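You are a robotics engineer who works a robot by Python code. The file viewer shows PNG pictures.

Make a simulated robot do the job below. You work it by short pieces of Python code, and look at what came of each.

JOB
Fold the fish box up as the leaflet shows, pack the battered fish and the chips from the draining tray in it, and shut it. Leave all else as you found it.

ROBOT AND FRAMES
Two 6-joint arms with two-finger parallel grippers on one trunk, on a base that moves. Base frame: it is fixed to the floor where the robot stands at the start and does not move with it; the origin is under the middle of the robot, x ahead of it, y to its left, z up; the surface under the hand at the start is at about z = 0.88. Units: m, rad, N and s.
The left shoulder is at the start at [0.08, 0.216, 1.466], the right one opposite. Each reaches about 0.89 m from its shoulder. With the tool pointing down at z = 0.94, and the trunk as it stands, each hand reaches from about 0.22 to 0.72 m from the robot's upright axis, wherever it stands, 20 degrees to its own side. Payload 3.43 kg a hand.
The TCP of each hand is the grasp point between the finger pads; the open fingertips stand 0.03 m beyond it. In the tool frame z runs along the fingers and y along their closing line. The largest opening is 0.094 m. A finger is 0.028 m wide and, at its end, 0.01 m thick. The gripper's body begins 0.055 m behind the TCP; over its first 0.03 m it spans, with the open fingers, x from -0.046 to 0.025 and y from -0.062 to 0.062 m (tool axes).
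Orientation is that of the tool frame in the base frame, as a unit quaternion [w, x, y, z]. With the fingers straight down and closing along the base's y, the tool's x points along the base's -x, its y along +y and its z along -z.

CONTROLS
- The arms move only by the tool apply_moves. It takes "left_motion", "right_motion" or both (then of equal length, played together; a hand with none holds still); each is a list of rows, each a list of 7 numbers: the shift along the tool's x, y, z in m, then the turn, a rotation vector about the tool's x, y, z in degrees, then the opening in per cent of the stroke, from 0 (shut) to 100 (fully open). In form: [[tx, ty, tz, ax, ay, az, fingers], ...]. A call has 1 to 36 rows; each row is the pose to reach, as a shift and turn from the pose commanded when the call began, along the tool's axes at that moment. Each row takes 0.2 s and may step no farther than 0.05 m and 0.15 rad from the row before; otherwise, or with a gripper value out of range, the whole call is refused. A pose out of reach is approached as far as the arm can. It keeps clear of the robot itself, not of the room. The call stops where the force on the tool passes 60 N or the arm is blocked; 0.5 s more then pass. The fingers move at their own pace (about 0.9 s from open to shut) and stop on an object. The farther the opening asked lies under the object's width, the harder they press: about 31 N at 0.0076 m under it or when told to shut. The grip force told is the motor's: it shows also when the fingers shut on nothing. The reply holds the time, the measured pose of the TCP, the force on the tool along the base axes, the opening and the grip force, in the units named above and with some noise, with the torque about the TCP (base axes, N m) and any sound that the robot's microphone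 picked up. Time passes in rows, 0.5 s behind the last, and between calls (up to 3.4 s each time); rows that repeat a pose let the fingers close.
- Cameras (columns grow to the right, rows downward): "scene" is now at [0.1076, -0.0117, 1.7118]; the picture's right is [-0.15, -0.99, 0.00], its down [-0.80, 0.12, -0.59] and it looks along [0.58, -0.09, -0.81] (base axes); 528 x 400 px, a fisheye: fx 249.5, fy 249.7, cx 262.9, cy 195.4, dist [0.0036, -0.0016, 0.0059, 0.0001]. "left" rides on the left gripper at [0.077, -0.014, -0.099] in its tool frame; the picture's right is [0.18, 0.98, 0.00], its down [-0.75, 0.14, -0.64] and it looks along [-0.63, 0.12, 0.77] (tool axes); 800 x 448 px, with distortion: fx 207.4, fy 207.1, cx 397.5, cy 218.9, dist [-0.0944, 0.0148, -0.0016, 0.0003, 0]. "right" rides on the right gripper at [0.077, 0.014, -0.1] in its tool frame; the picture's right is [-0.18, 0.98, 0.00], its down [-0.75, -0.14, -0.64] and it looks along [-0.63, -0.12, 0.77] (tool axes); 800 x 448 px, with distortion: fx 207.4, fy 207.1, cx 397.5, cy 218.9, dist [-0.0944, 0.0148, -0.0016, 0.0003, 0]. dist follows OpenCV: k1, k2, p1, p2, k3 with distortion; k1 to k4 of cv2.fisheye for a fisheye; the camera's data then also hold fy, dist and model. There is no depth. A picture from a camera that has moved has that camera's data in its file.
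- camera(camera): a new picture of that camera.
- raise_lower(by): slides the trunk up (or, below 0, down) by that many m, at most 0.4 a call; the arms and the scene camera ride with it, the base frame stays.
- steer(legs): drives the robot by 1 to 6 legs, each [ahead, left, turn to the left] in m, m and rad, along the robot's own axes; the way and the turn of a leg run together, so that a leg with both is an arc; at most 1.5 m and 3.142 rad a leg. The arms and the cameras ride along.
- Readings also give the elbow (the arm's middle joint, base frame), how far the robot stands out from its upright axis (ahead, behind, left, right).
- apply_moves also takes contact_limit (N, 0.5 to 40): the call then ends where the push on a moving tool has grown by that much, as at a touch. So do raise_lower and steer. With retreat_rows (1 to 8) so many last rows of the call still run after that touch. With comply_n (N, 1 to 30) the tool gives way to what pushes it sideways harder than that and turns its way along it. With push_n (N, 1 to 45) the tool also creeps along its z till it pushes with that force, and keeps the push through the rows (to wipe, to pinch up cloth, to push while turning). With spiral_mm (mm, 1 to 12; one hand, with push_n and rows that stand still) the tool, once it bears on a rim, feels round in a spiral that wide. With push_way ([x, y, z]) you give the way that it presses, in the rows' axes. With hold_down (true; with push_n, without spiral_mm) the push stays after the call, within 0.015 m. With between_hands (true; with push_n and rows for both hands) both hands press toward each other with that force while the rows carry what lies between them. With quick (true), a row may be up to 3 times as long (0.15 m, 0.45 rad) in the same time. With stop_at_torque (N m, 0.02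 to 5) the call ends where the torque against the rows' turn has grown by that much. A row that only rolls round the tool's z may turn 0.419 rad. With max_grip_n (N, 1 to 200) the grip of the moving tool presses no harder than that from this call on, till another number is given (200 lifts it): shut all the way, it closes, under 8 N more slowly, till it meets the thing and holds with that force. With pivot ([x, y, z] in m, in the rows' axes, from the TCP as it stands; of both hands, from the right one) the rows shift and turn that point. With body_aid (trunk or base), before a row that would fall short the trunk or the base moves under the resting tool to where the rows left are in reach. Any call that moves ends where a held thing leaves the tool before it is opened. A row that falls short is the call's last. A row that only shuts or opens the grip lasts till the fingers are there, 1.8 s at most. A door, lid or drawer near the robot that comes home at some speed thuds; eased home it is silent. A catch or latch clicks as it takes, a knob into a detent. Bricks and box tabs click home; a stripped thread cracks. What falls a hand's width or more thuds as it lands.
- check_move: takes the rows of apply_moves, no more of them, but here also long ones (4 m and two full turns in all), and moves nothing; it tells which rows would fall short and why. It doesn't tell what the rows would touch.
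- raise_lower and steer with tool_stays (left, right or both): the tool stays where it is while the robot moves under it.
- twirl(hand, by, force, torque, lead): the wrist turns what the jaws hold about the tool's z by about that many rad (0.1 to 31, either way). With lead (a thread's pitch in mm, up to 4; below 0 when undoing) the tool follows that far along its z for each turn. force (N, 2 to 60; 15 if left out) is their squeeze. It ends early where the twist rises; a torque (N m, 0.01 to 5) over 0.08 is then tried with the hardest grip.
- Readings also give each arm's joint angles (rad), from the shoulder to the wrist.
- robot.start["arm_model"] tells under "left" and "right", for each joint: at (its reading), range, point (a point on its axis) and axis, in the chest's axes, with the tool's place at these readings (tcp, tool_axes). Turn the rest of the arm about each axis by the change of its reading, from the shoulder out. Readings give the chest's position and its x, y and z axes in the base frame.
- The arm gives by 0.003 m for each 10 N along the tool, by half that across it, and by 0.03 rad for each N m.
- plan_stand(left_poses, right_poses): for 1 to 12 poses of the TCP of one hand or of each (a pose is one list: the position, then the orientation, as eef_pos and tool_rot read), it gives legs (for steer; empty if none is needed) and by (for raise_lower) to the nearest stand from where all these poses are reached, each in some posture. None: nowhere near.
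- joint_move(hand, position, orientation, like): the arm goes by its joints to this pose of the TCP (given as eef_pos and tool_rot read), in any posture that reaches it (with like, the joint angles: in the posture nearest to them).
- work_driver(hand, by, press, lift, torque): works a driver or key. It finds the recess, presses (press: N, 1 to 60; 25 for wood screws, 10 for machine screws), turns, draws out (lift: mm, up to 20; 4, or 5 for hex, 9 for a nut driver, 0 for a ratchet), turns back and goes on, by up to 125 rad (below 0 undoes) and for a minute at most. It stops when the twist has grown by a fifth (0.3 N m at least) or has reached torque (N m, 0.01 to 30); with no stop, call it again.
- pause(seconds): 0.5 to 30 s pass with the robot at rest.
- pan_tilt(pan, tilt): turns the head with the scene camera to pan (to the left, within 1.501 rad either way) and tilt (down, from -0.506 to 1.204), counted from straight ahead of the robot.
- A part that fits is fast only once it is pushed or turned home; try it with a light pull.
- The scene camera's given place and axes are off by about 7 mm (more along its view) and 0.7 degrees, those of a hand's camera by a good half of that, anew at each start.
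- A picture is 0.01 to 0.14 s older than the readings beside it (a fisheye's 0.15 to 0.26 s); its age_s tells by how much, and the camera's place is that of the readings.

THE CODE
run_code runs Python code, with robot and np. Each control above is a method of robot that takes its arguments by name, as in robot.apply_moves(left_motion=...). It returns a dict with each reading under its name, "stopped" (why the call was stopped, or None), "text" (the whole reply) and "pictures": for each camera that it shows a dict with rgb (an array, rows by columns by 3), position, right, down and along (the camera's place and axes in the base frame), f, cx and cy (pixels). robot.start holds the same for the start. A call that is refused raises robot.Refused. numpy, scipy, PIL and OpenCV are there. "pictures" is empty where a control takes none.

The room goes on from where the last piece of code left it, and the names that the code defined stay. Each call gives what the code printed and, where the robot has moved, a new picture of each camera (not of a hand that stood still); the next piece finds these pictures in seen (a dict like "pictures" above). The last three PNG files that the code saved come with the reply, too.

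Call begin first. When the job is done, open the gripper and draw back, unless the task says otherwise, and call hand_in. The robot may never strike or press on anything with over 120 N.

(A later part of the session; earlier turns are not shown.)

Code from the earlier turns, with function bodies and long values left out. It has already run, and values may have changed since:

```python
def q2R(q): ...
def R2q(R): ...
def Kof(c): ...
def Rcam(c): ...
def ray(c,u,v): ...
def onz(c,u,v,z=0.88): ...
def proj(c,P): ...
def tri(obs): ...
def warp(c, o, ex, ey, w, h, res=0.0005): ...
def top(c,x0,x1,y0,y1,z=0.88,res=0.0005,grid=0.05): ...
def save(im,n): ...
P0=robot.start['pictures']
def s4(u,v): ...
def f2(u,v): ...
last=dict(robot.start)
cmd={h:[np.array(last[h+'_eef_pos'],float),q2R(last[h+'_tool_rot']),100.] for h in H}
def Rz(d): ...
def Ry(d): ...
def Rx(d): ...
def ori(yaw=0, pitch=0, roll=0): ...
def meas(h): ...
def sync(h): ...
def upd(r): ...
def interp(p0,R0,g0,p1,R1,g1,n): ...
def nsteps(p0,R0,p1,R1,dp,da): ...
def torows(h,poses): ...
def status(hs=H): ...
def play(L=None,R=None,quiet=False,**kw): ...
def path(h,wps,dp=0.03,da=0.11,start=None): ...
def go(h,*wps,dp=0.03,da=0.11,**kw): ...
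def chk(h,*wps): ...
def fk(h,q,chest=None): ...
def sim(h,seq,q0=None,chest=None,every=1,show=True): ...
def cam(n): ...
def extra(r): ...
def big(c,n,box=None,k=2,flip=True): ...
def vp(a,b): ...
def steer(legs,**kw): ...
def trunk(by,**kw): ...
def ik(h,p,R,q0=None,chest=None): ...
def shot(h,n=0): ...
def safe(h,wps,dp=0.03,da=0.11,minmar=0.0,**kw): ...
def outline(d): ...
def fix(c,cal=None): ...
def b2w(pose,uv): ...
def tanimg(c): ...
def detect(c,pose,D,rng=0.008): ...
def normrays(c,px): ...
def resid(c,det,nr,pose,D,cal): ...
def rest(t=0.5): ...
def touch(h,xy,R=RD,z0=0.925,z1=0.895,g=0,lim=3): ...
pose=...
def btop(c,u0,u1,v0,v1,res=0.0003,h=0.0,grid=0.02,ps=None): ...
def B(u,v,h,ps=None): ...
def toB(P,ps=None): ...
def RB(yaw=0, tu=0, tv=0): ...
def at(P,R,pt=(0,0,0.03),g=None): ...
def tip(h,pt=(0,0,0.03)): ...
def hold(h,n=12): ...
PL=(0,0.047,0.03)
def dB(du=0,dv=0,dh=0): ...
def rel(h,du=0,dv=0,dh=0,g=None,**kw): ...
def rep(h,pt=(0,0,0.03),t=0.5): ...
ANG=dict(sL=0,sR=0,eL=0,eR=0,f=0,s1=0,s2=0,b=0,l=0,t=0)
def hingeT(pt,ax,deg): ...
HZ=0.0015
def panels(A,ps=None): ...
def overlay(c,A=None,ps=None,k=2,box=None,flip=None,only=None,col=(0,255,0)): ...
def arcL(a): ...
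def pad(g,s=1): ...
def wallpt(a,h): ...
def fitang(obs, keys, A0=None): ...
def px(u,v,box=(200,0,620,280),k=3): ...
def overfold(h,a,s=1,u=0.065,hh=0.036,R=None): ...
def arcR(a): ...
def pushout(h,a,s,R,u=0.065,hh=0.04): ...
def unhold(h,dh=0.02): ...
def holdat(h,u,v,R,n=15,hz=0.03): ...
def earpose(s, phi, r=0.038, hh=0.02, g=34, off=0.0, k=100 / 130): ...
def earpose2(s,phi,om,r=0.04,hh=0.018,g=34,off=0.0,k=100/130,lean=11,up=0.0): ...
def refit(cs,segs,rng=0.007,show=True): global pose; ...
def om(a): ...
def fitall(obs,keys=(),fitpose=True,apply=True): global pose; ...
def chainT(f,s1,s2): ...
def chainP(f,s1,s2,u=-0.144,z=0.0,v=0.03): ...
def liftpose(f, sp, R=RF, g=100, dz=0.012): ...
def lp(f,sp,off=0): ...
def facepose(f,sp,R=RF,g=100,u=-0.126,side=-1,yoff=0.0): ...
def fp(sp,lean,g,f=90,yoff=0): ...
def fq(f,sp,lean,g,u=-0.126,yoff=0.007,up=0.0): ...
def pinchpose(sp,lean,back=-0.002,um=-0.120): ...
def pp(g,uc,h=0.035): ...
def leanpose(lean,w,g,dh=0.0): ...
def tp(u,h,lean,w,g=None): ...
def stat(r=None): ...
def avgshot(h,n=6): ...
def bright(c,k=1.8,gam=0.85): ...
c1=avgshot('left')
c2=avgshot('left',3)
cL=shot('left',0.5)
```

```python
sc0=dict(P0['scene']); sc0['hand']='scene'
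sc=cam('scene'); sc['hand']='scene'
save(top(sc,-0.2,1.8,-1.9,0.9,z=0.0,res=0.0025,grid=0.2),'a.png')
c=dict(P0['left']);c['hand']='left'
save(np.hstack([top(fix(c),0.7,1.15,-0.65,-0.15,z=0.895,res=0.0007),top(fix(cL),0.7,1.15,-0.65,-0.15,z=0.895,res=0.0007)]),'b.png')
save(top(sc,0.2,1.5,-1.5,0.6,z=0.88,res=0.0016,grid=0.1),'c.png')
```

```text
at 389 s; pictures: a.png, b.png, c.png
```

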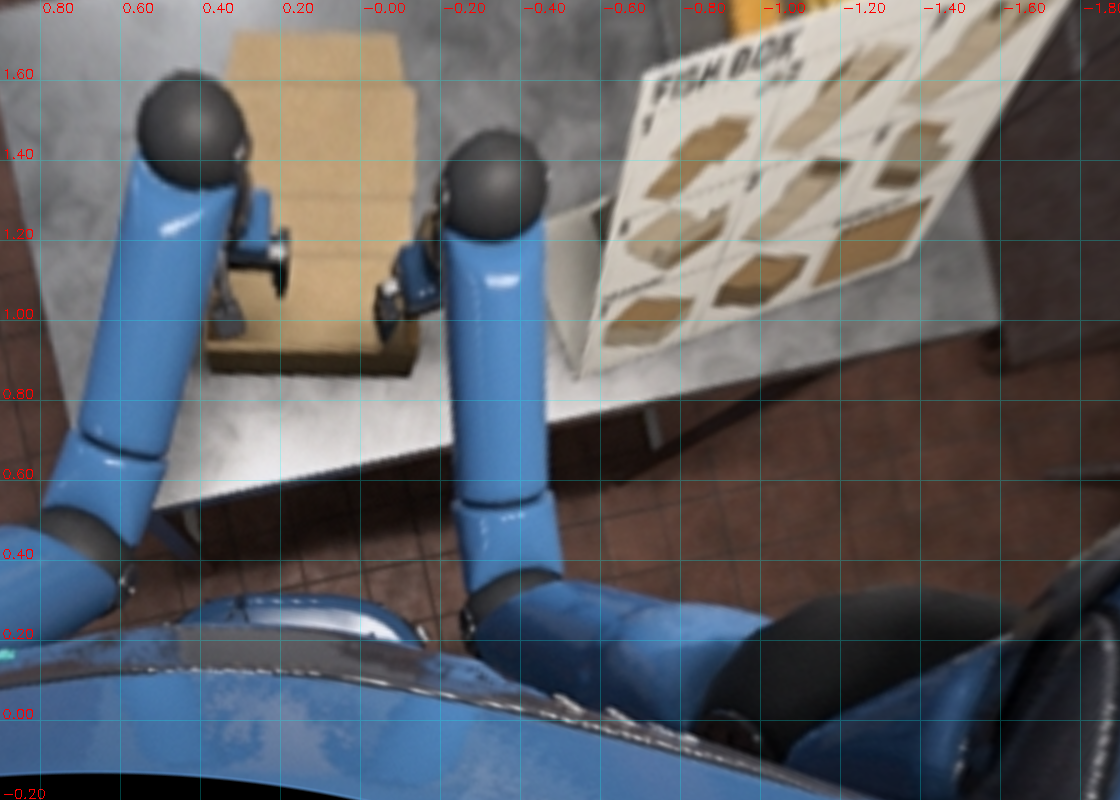

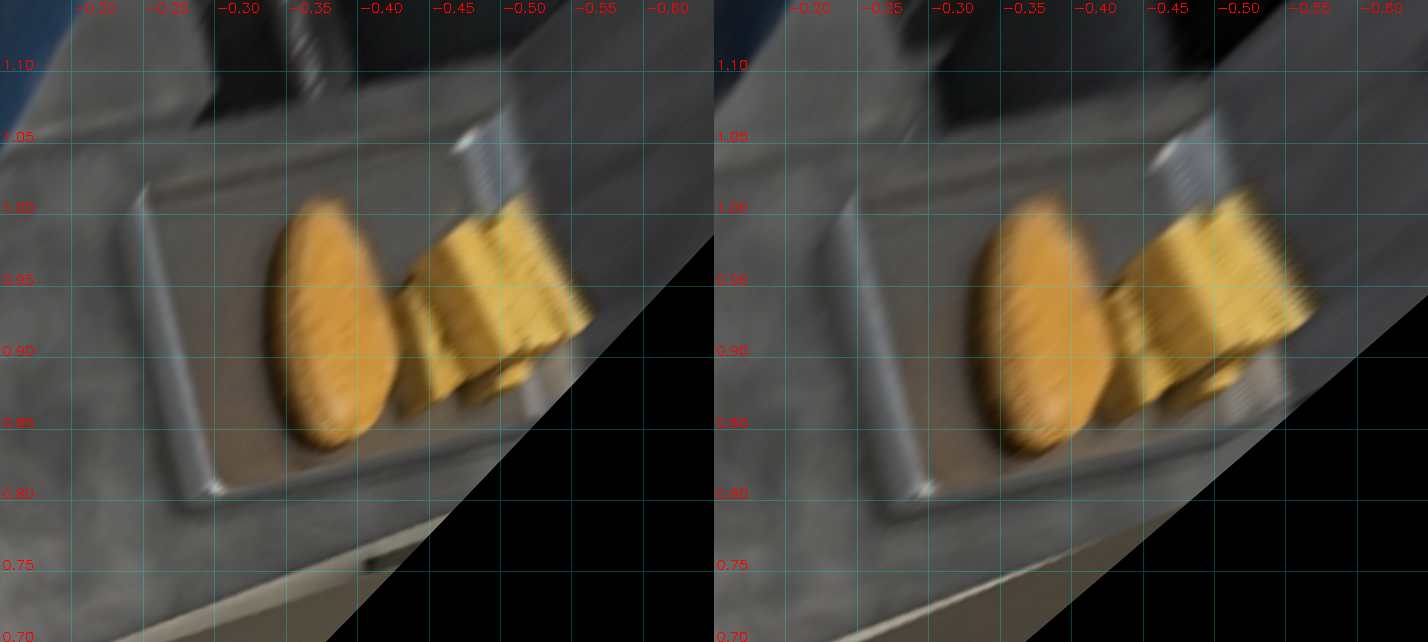

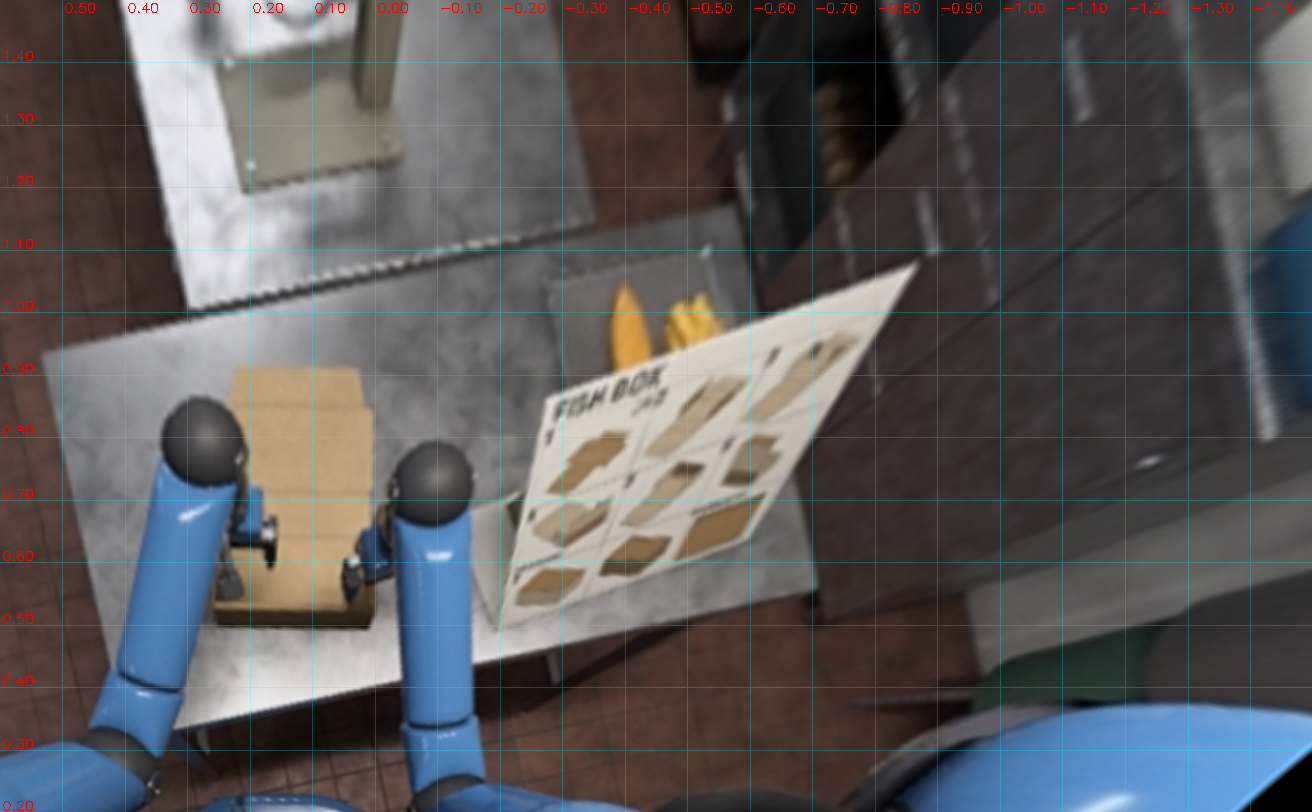

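```python
ANG.update(f=90,s1=90,s2=90,sL=90,sR=90,eL=90,eR=90)
safe('right',[at(B(0.0,-0.16,0.10),RB(10,10,0),g=100)],quiet=True)
safe('left',[at(B(0.17,0.05,0.10),RB(0,8,0),g=100)],quiet=True)
c1=shot('left',0.5)
safe('left',[at(B(0.15,0.10,0.10),RB(-90,4,0),g=100)],quiet=True)
c2=shot('left',0.5)
refit([c1,c2],[8,9,10]); print(pose,np.degrees(pose[2]))
save(overlay(c1,k=2,box=(100,0,700,280)),'a.png');save(overlay(c2,k=2,box=(100,0,700,280)),'b.png')
safe('left',[at(B(0.02,0.26,0.12),RB(-20,14,0),g=100)],quiet=True)
```

```text
refit [[0, 0, 0, 0, 0, 0, 0, 0, 6, 12, 0, 0, 0, 0, 0, 0, 0, 0, 0, 6, 8, 0], [0, 0, 0, 0, 0, 0, 0, 0, 6, 12, 10, 0, 0, 0, 0, 0, 0, 0, 0, 0, 0, 4]] rms 0.52 shift mm [1.6 3.2] deg 0.80
[ 0.4883  0.1274 -0.0071  0.882 ] -0.40570852139959307
at 398 s; pictures: scene, right, left, a.png, b.png
```

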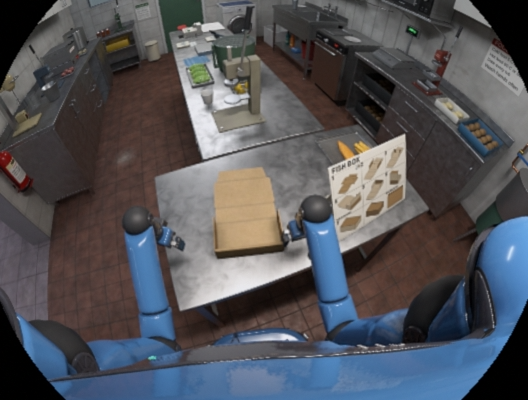

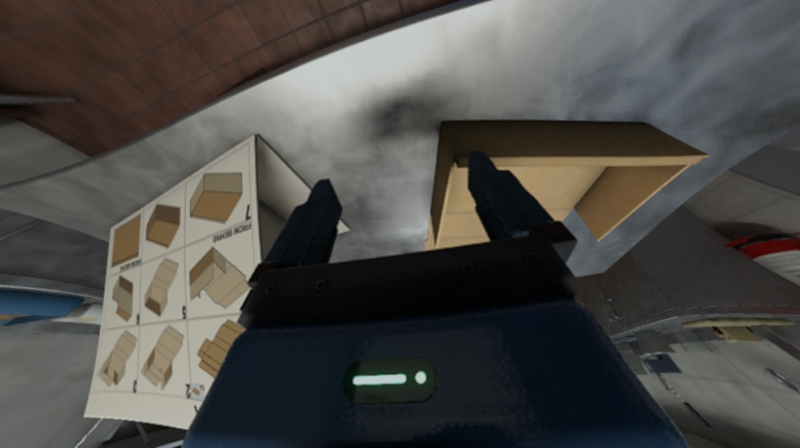

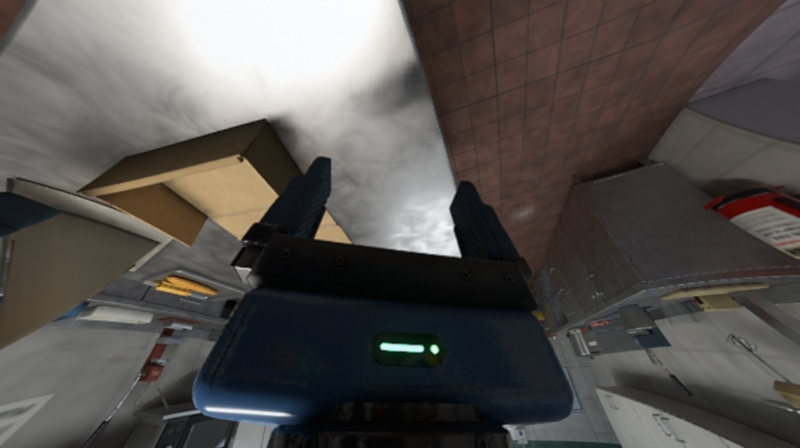

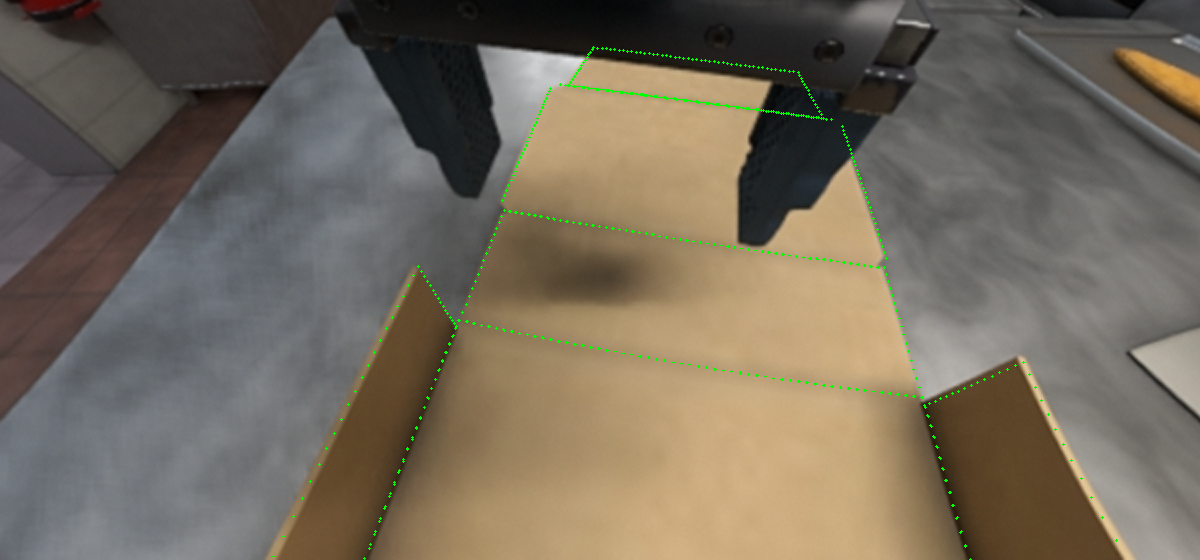

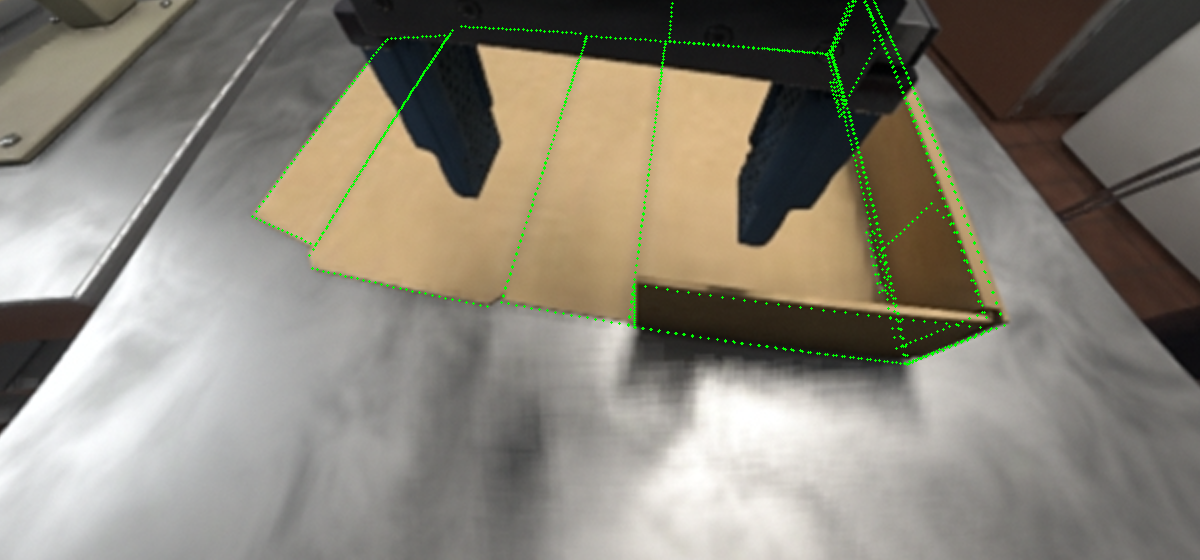

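```python
Rg=RB(-90,0,0)
wp=[at(B(0.0,-0.08,0.10),RB(-30,9,0),g=50),at(B(0.003,0.0,0.09),RB(-90,5,0),g=50),at(B(0.003,0.0,0.042),Rg,g=50)]
safe('right',wp,dp=0.02,quiet=True)
r=play(R=[at(B(0.003,0,0.042),Rg,g=10)]*5); print(extra(r))
def carry(h,newpose,lift=0.002,n=24):
    global pose
    old=pose.copy(); p,R,g=cmd[h]; pb=toB(p,old); seq=[]
    for t in np.linspace(0,1,n+1)[1:]:
        ps=old+(np.array(newpose)-old)*t
        seq.append((B(*pb,ps)+[0,0,lift*(t<1)],Rz(np.degrees(ps[2]-old[2]))@R,g))
    sim(h,seq); r=play(**{'L' if h=='left' else 'R':seq})
    if not r['stopped']: pose=np.array(newpose,float)
    return r
carry('right',[0.56,0.05,np.radians(103),0.882])
```

```text
right p [0.4917 0.1272 0.951 ] err mm [ 0.4 -0.1 -1. ] deg 0.2 F [-0.1, -0.1, -0.6] w 0.0135 gf 17.5

right rows 24 worst margin,row,joint (0.192, 0, 5) err 0.0000 jump 0.08 q end [-0.26  0.28  0.    1.49  0.   -1.77  0.04]
  right p [0.5595 0.055  0.9514] err mm [ 0.2  2.1 -0.6] deg 0.3 F [0.4, -0.1, 0.1] w 0.0135 gf 18.1
at 410 s; pictures: scene, right
```

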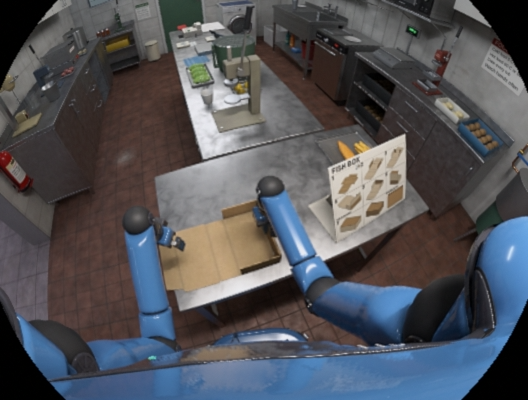

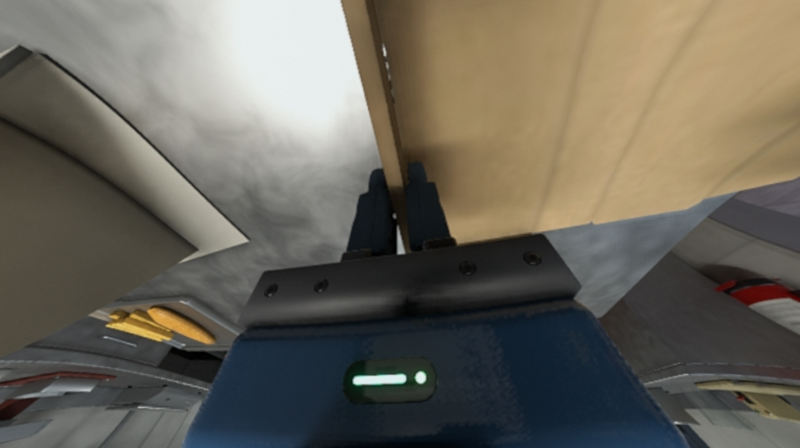

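```python
safe('left',[at(B(0.33,0.04,0.09),RB(-103,0,-10),g=100)],quiet=True)
c1=shot('left',0.5)
safe('left',[at(B(0.17,0.03,0.10),RB(-103,0,-8),g=100)],quiet=True)
c2=shot('left',0.5)
refit([c1,c2],[8,9,10]); print(pose,np.degrees(pose[2]))
save(btop(c1,0.2,0.46,-0.2,0.16,res=0.0004),'a.png');save(overlay(c2,k=2,box=(100,0,700,280)),'b.png')
```

```text
refit [[0, 0, 0, 0, 0, 0, 0, 0, 6, 12, 1, 0, 0, 0, 0, 0, 0, 0, 0, 0, 12, 1], [0, 0, 0, 0, 0, 0, 0, 0, 6, 12, 7, 0, 0, 0, 0, 0, 0, 0, 0, 6, 3, 8]] rms 0.76 shift mm [-1.  3.] deg -0.56
[0.559  0.053  1.7879 0.882 ] 102.43675027879398
at 414 s; pictures: scene, left, a.png, b.png
```

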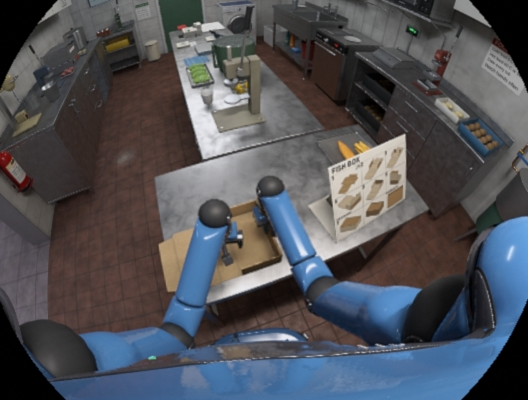

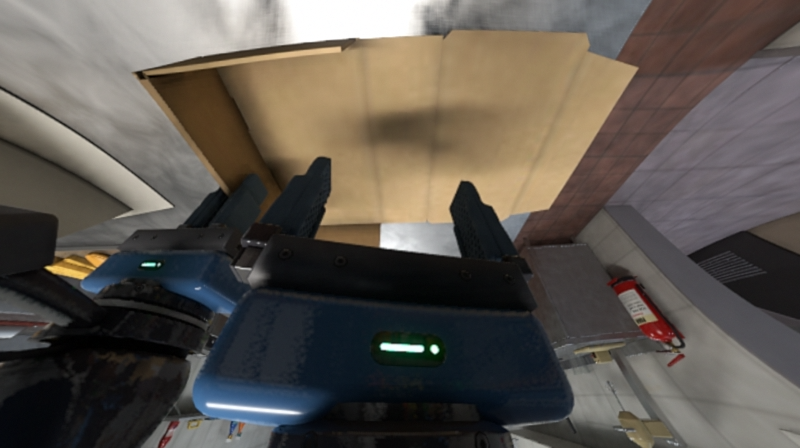

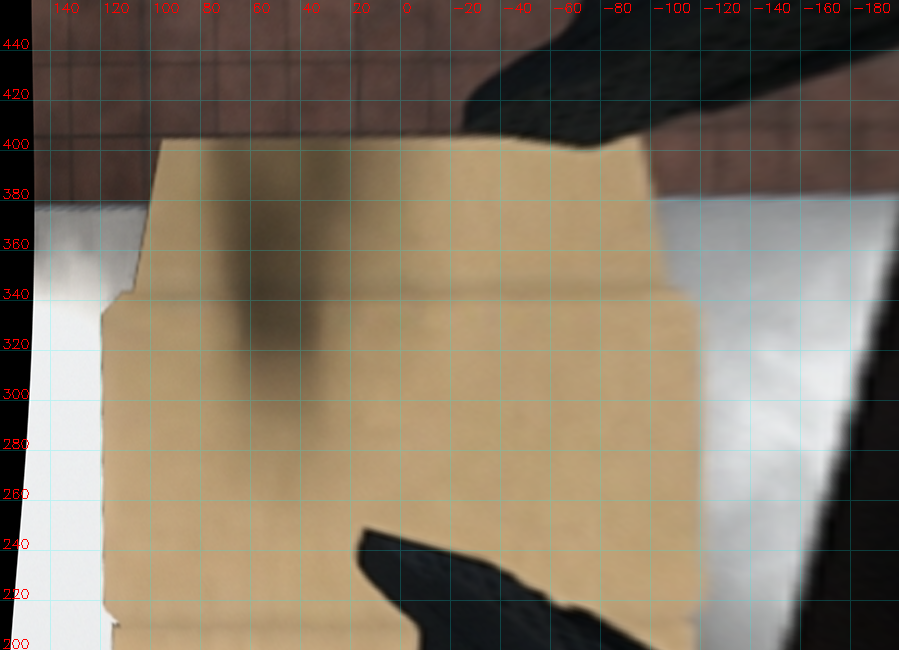

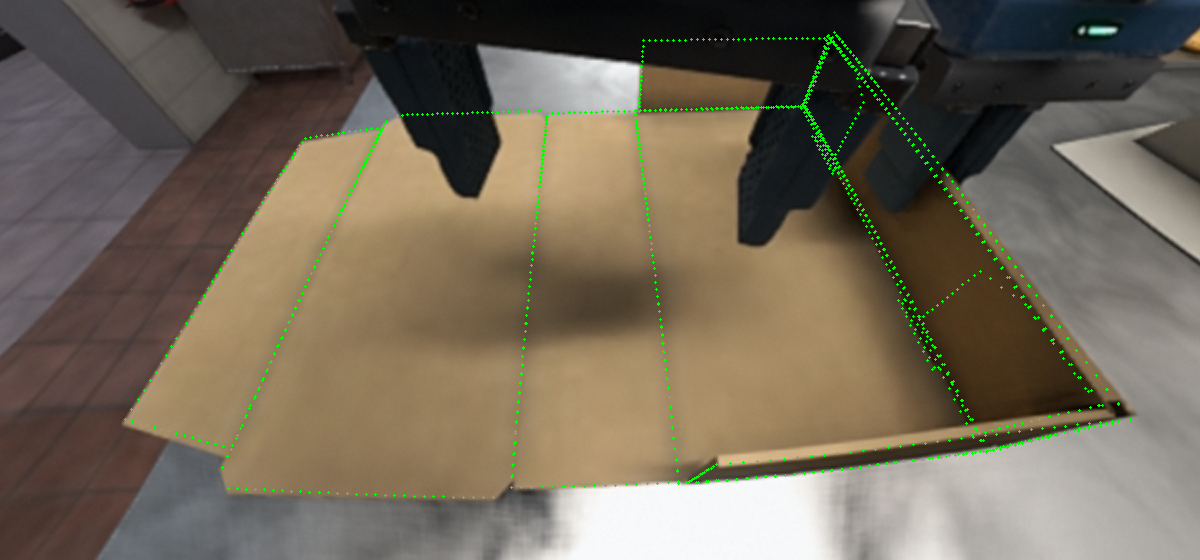

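```python
def sidepush(s,vs,u=0.115,g=45):
    R=RB(-180,0,0); pt=(0,s*0.00047*g,0.03)
    safe('left',[at(B(u,s*0.10,0.095),RB(-180,0,-6),pt,g),at(B(u,s*0.105,0.042),R,pt,g)],dp=0.02,quiet=True)
    for v in vs:
        go('left',at(B(u,s*v,0.042),R,pt,g),dp=0.003,quiet=True); rep('left',pt,0.5)
        if np.linalg.norm(last['left_force'])>6: break
    safe('left',[at(B(u,s*0.105,0.042),R,pt,g),at(B(u,s*0.105,0.095),RB(-180,0,-6),pt,g)],dp=0.02,quiet=True)
    return shot('left',0.5)
c1=sidepush(1,(0.116,0.119,0.122,0.125,0.128))
save(overlay(c1,k=4,box=(260,20,560,260)),'a.png')
c2=sidepush(-1,(0.116,0.119,0.122,0.125,0.128))
save(overlay(c2,k=4,box=(260,20,560,260)),'b.png')
```

```text
left tip mm [113.3 116.7  43. ] FL [3.6, -0.1, 2.4] FR [-2.4, -0.3, -0.6] w 0.0429
left tip mm [114.3 119.4  41.6] FL [5.2, -0.1, 3.6] FR [-4.2, 0.4, -0.4] w 0.0432
left tip mm [ 114.5 -114.4   38.4] FL [-1.2, -1.5, -1.0] FR [0.4, 1.6, -0.2] w 0.0425
left tip mm [ 114.8 -116.5   39.1] FL [-2.7, -3.3, -0.2] FR [2.7, 2.2, -0.3] w 0.0429
left tip mm [ 113.  -118.6   38.6] FL [-5.2, -4.6, 1.1] FR [5.5, 4.4, -1.0] w 0.0435
at 431 s; pictures: scene, left, a.png, b.png
```

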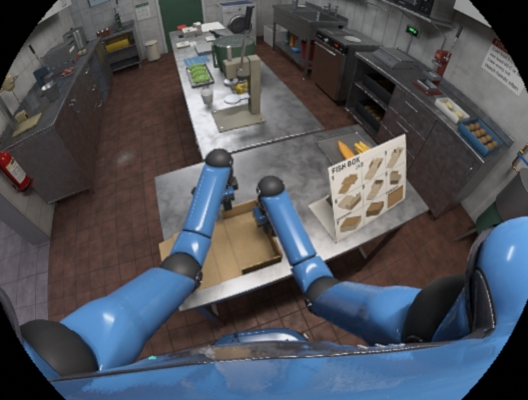

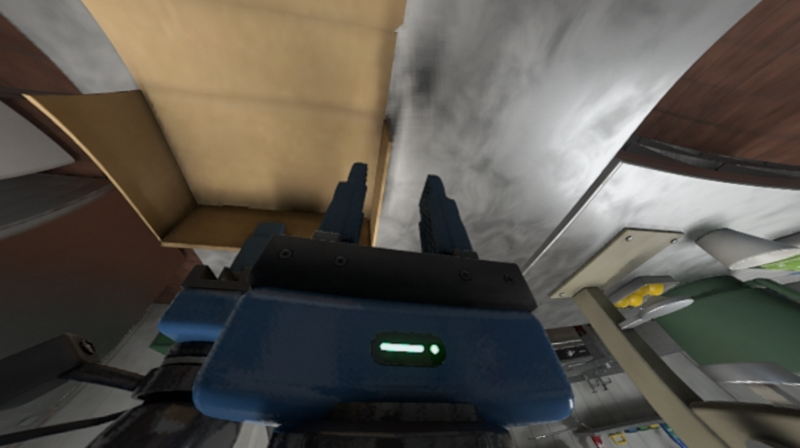

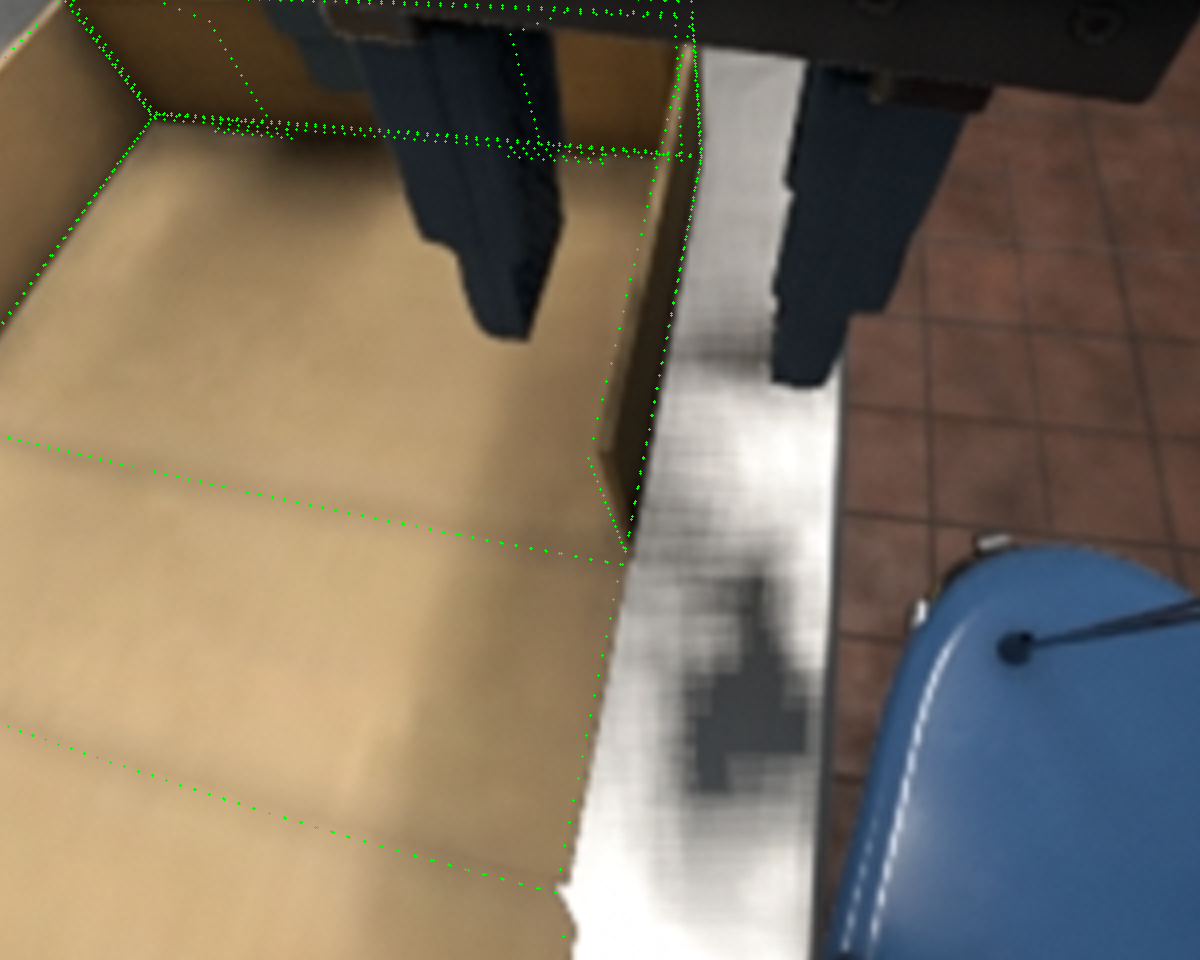

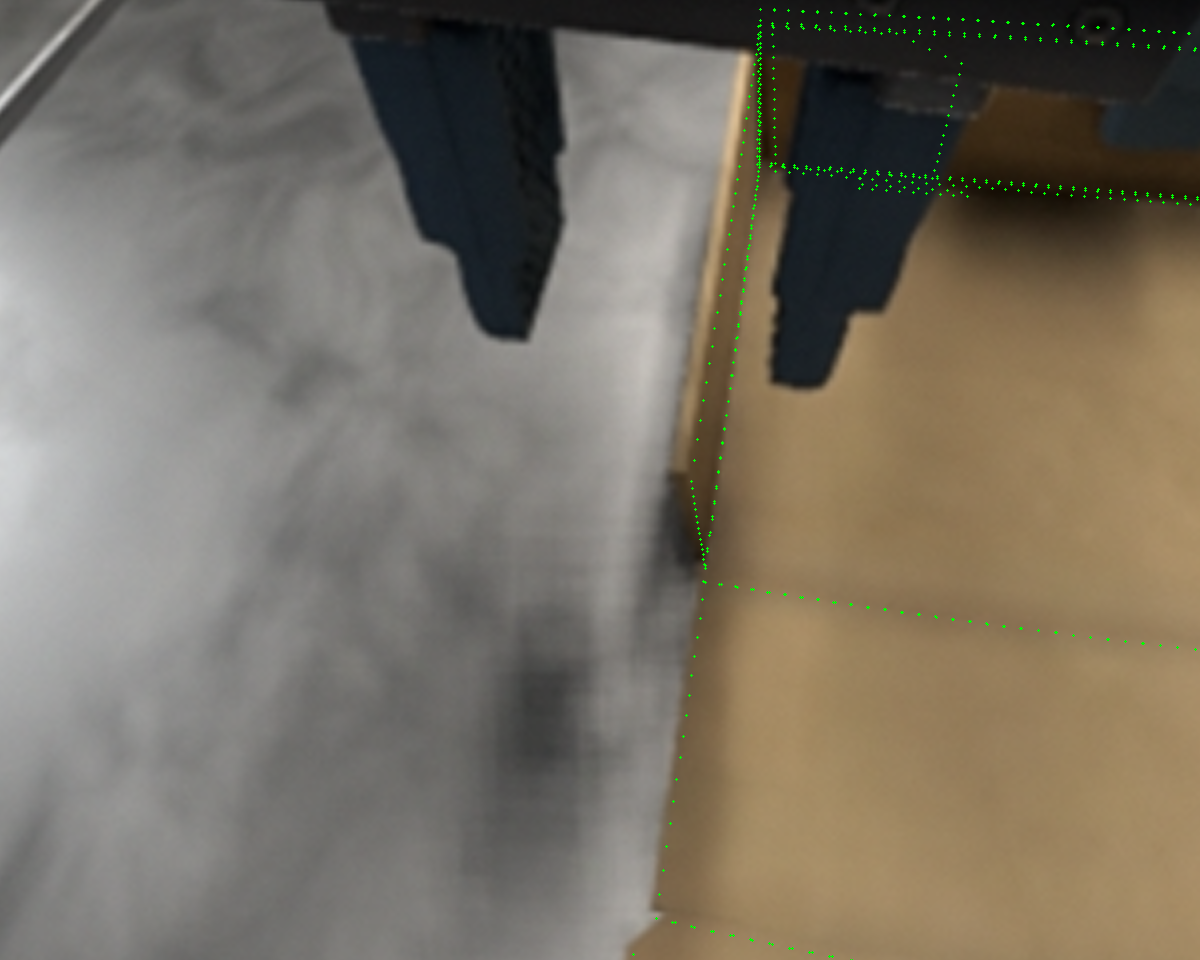

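```python
safe('left',[at(B(0.25,0.0,0.10),RB(-130,0,-10),g=100),at(B(0.40,0.02,0.07),RB(-90,-15,-10),g=100)],quiet=True)
play(R=[(cmd['right'][0],cmd['right'][1],45)]*4,quiet=True)
rel('right',dh=0.045,dp=0.015,quiet=True)
Rh=RB(-90,8,0)
safe('right',[at(B(0.06,0.0,0.088),RB(-90,8,-3),g=0)],quiet=True); rest()
holdat('right',0.06,0.0,Rh,20)
def lidT(b,l,t=None):
    T=hingeT((.141,0,HZ),(0,-1,0),b)@hingeT((.211,0,HZ),(0,-1,0),l)
    return T if t is None else T@hingeT((.342,0,HZ),(0,-1,0),t)
VL=0.02
def lidlift(b,l,t,tv,off=0.0,face=False):
    R=RB(-90,-18,tv)
    if face: return at(B(*(lidT(b,l,t)@[0.384,VL,0,1])[:3]),R,(0,0.047,0.03),100)
    return at(B(*(lidT(b,l,t)@[0.404-off,VL,0,1])[:3]),R,(0,0.047,0.016),100)
def tvf(b): return -np.interp(b,[0,20,50,90],[10,15,35,45])
LW=[lidlift(b,min(12,b*0.6),min(4,b*0.2),tvf(b),0.002+b*0.00008) for b in np.arange(2,54,3)]+[lidlift(b,10,3,tvf(b),face=True) for b in np.arange(58,93,4)]
w0=lidlift(0,0,0,-10); pre=(w0[0]+dB(0.008,0,0),w0[1],100)
s=path('left',[pre,w0]+LW); sim('left',s)
print(robot.check_move(left_motion=torows('left',path('left',[pre,w0]+LW,1,1)))['text'])
```

```text
hold right  [ 0.0616 -0.0004  0.0037] [-2.9, -4.3, 19.2]
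left rows 31 worst margin,row,joint (0.091, 22, 3) err 0.0000 jump 0.08 q end [-0.76  0.04  0.    2.26 -0.4  -1.54  0.7 ]
left hand would fall short: row 27, 28, 29 (row 27: the arm would meet the other arm; short by 0.007 m and 0.0 rad; the last pose is in reach with the trunk moved by -0.05 m; with body_aid the robot looks for a place from which the rows are in reach)
at 441 s; pictures: scene, right, left
```

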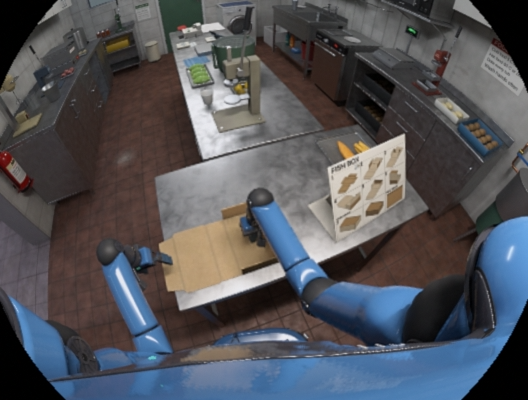

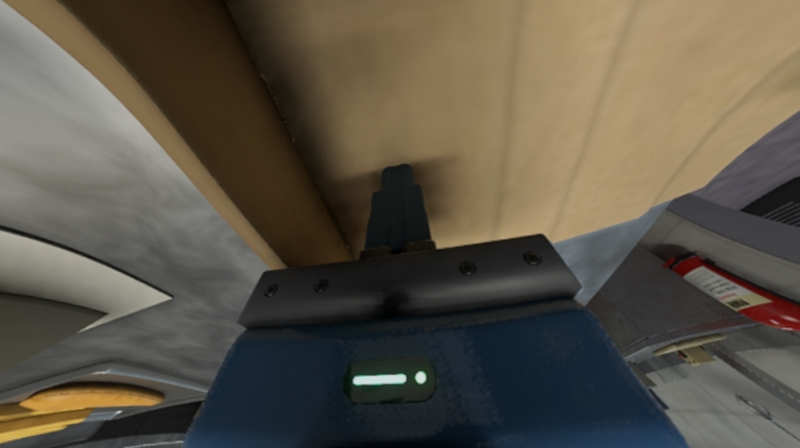

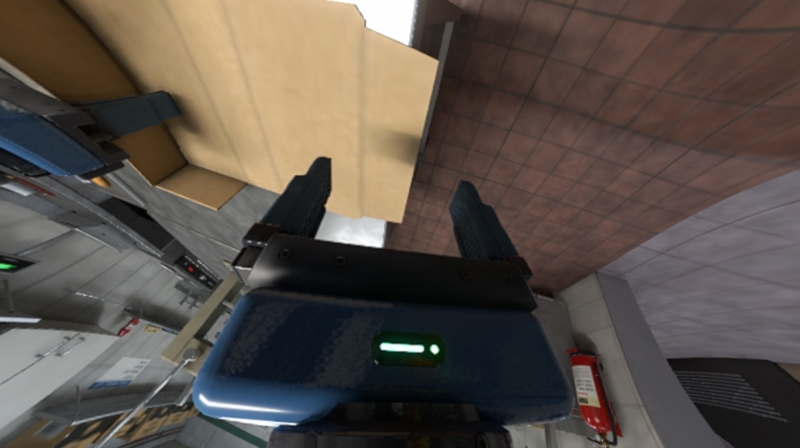

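```python
PT=(0,0.047,0.016)
safe('left',[(pre[0]+[0,0,0.03],pre[1],100),pre],dp=0.015,quiet=True); rep('left',PT)
safe('left',[w0],dp=0.003,quiet=True); rep('left',PT,0)
for i in range(6):
    if last['left_force'][1]>3.5: break
    rel('left',du=-0.0015,quiet=True); rep('left',PT,0)
o=np.linalg.norm(cmd['left'][0]-w0[0]); print(o)
def ll(b): return lidlift(b,min(12,b*0.6),min(4,b*0.2),tvf(b),o+b*0.00005)
for seg in ((1,3,6,9,12),(15,18,22,26,30),(34,38,42,46,50)):
    safe('left',[ll(b) for b in seg],quiet=True); rep('left',PT,0); print('   mean',last.get('left_mean force'))
cL=shot('left'); sc=cam('scene'); sc['hand']='scene'
save(overlay(cL,dict(b=50,l=12,t=4),k=2,box=(100,0,700,280)),'a.png')
```

```text
left tip mm [412.2  22.4  -0.6] FL [0.1, 0.8, 0.7] FR [-2.7, -4.2, 18.0] w 0.0934
left tip mm [404.5  23.   -1.3] FL [-0.8, -1.0, -0.2] FR [-1.5, -4.3, 17.5] w 0.0934
left tip mm [403.6  22.4  -1. ] FL [0.0, 2.4, -0.5] FR [-2.4, -5.3, 18.2] w 0.0938
left tip mm [403.3  22.3  -0.7] FL [-0.5, 5.9, -0.3] FR [-2.0, -6.6, 19.8] w 0.0941
0.002999999999999987
left tip mm [389.6  22.   78. ] FL [-2.5, 5.4, 0.9] FR [-1.9, -5.1, 20.3] w 0.0941
   mean [-0.46, -0.14, -0.2]
left tip mm [340.5  19.  162. ] FL [0.0, 0.5, 0.1] FR [-2.4, -3.6, 19.4] w 0.0939
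   mean [-0.46, -0.14, -0.2]
left tip mm [271.7  19.5 219.8] FL [0.2, 0.8, -0.1] FR [-2.3, -3.8, 20.2] w 0.0939
   mean [-0.46, -0.14, -0.2]
at 451 s; pictures: scene, left, a.png
```

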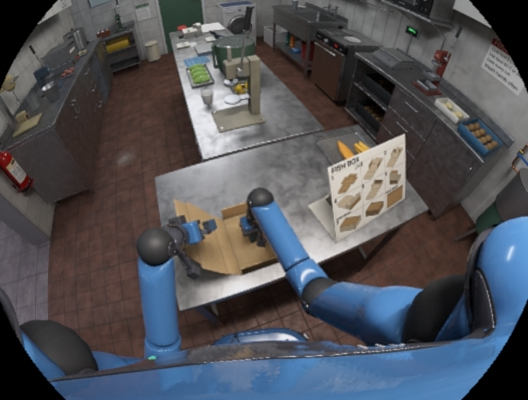

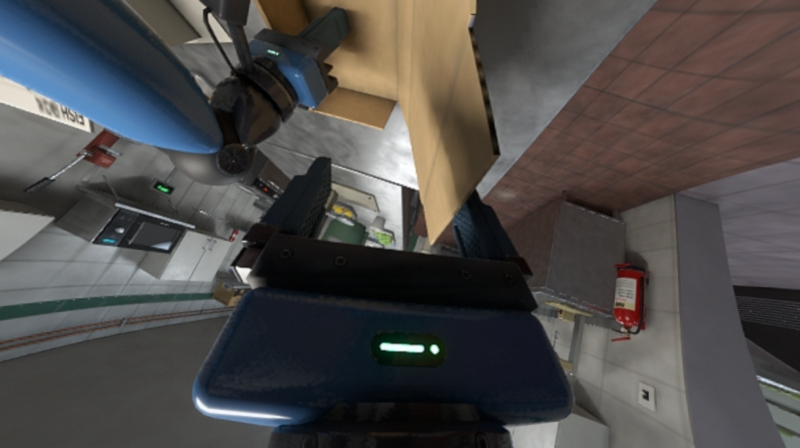

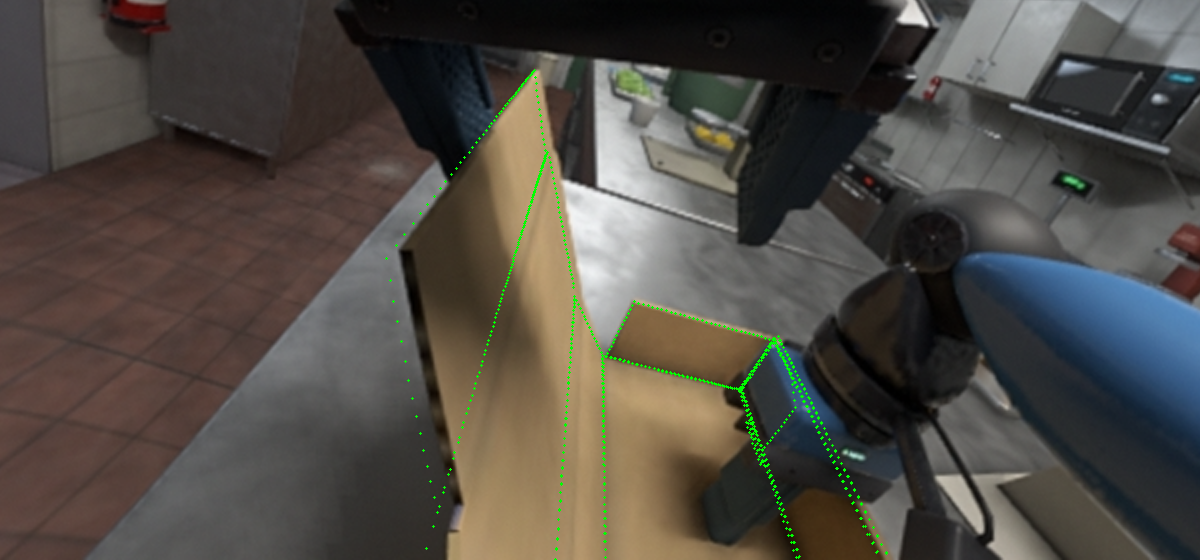

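```python
def lf(b,g,l=7,t=2,uu=0.382):
    return at(B(*(lidT(b,l,t)@[uu,VL,0,1])[:3]),RB(-90,-18,tvf(b)),(0,0.00047*g,0.03),g)
safe('left',[lf(56,90),lf(60,78),lf(64,66),lf(68,54),lf(72,42),lf(76,32),lf(80,30),lf(84,30),lf(88,30),lf(90,30)],dp=0.015,quiet=True); rep('left',pad(30),1.0); print(last['left_mean force'])
cL=shot('left')
save(overlay(cL,dict(b=90,l=7,t=2),k=2,box=(100,0,700,280)),'a.png')
safe('left',[lf(b,30,l=np.interp(b,[50,90],[0,7]),t=0) for b in (84,78,72,66,60,54,48)],dp=0.02,quiet=True)
rest(1.0); cL=shot('left')
save(overlay(cL,dict(b=60,l=0,t=0),k=2,box=(100,0,700,280)),'b.png')
```

```text
left tip mm [120.8  19.3 239.6] FL [-0.4, 2.0, 0.0] FR [-1.8, -4.5, 20.3] w 0.0284
[-0.06, 0.36, 0.07]
at 459 s; pictures: scene, left, a.png, b.png
```

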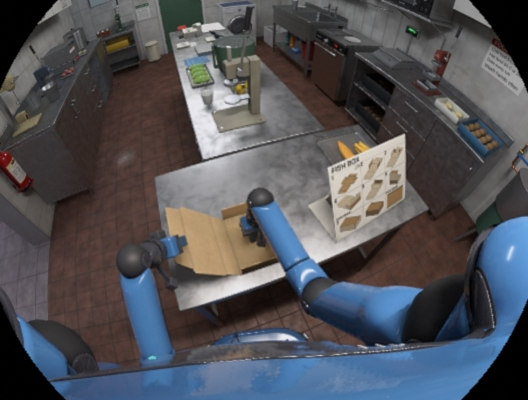

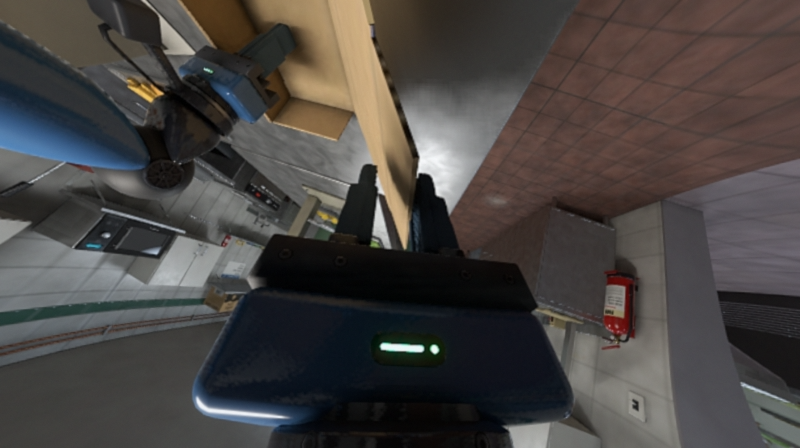

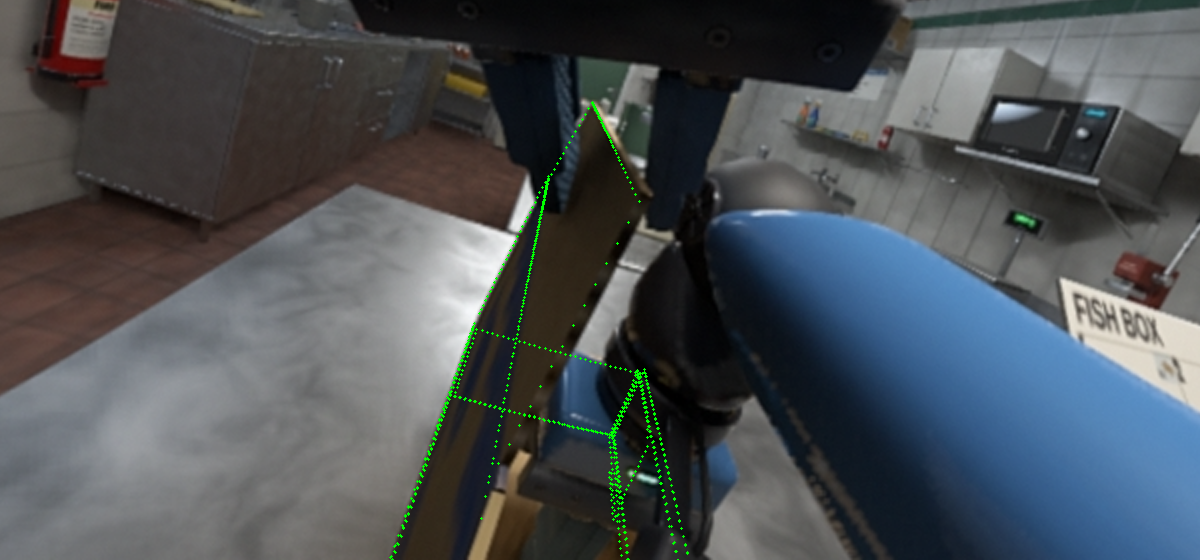

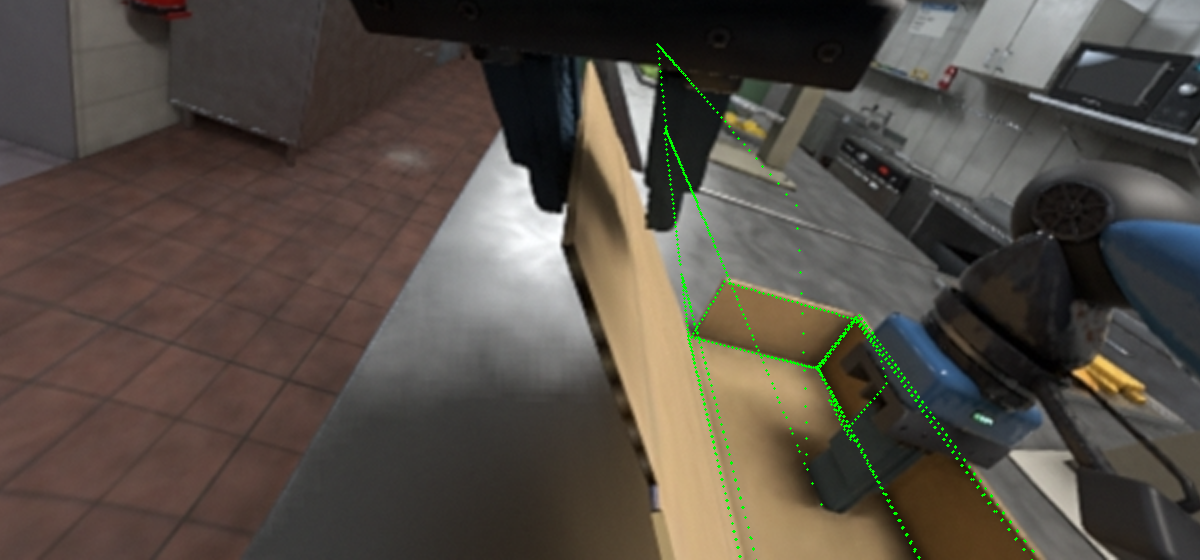

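```python
safe('left',[lf(44,50,0,0),lf(40,70,0,0),lf(36,90,0,0),lf(32,100,0,0)],dp=0.02,quiet=True)
rest(1.0); cL=shot('left')
save(overlay(cL,dict(b=45,l=0,t=0),k=2,box=(100,0,700,280)),'b.png')
```

```text
at 461 s; pictures: scene, left, b.png
```

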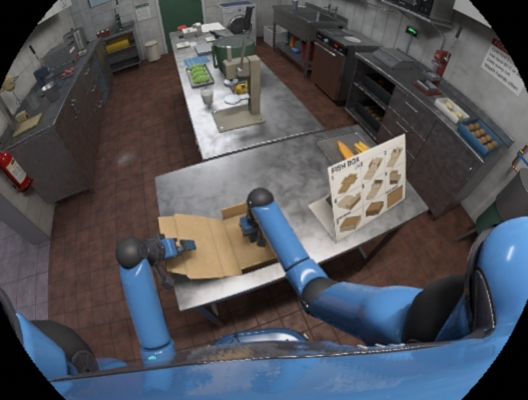

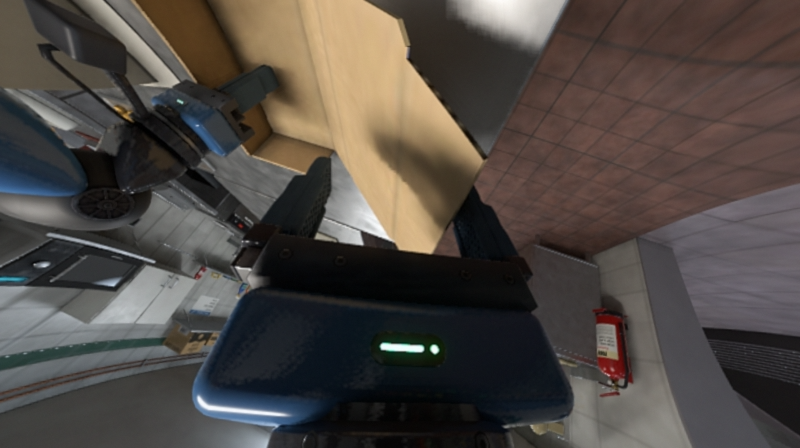

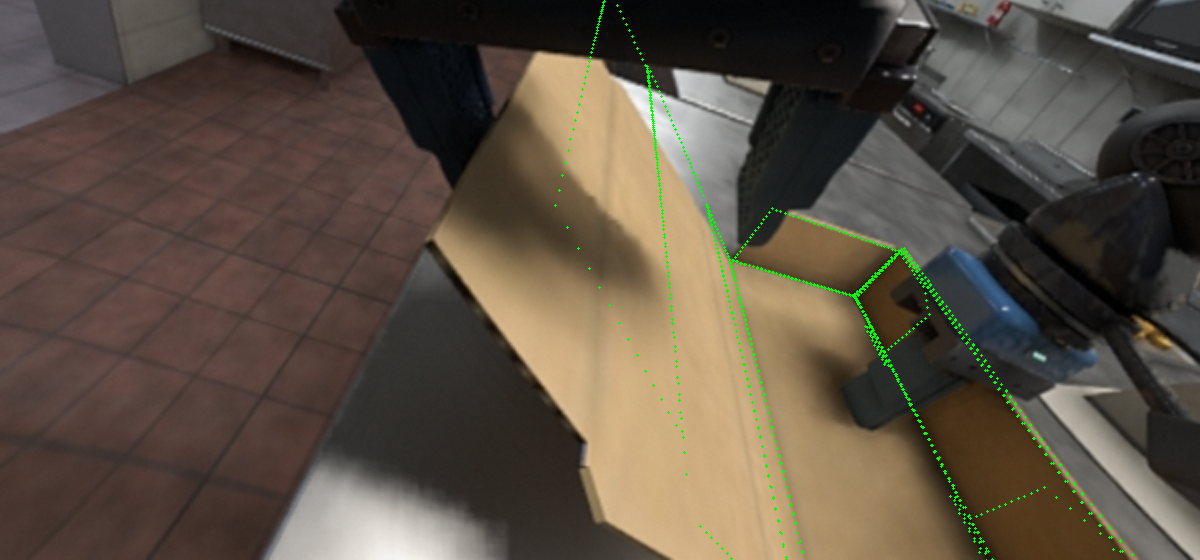

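```python
rep('left',PL,0)
rel('left',du=0.035,dh=-0.01,dp=0.008,quiet=True)
rest(1.0); cL=shot('left')
save(overlay(cL,dict(b=35,l=0,t=0),k=2,box=(100,0,700,280)),'b.png')
```

```text
left tip mm [346.2  19.1 127.2] FL [-0.1, -0.1, 0.0] FR [-1.9, -2.2, 19.3] w 0.094
at 464 s; pictures: scene, left, b.png
```

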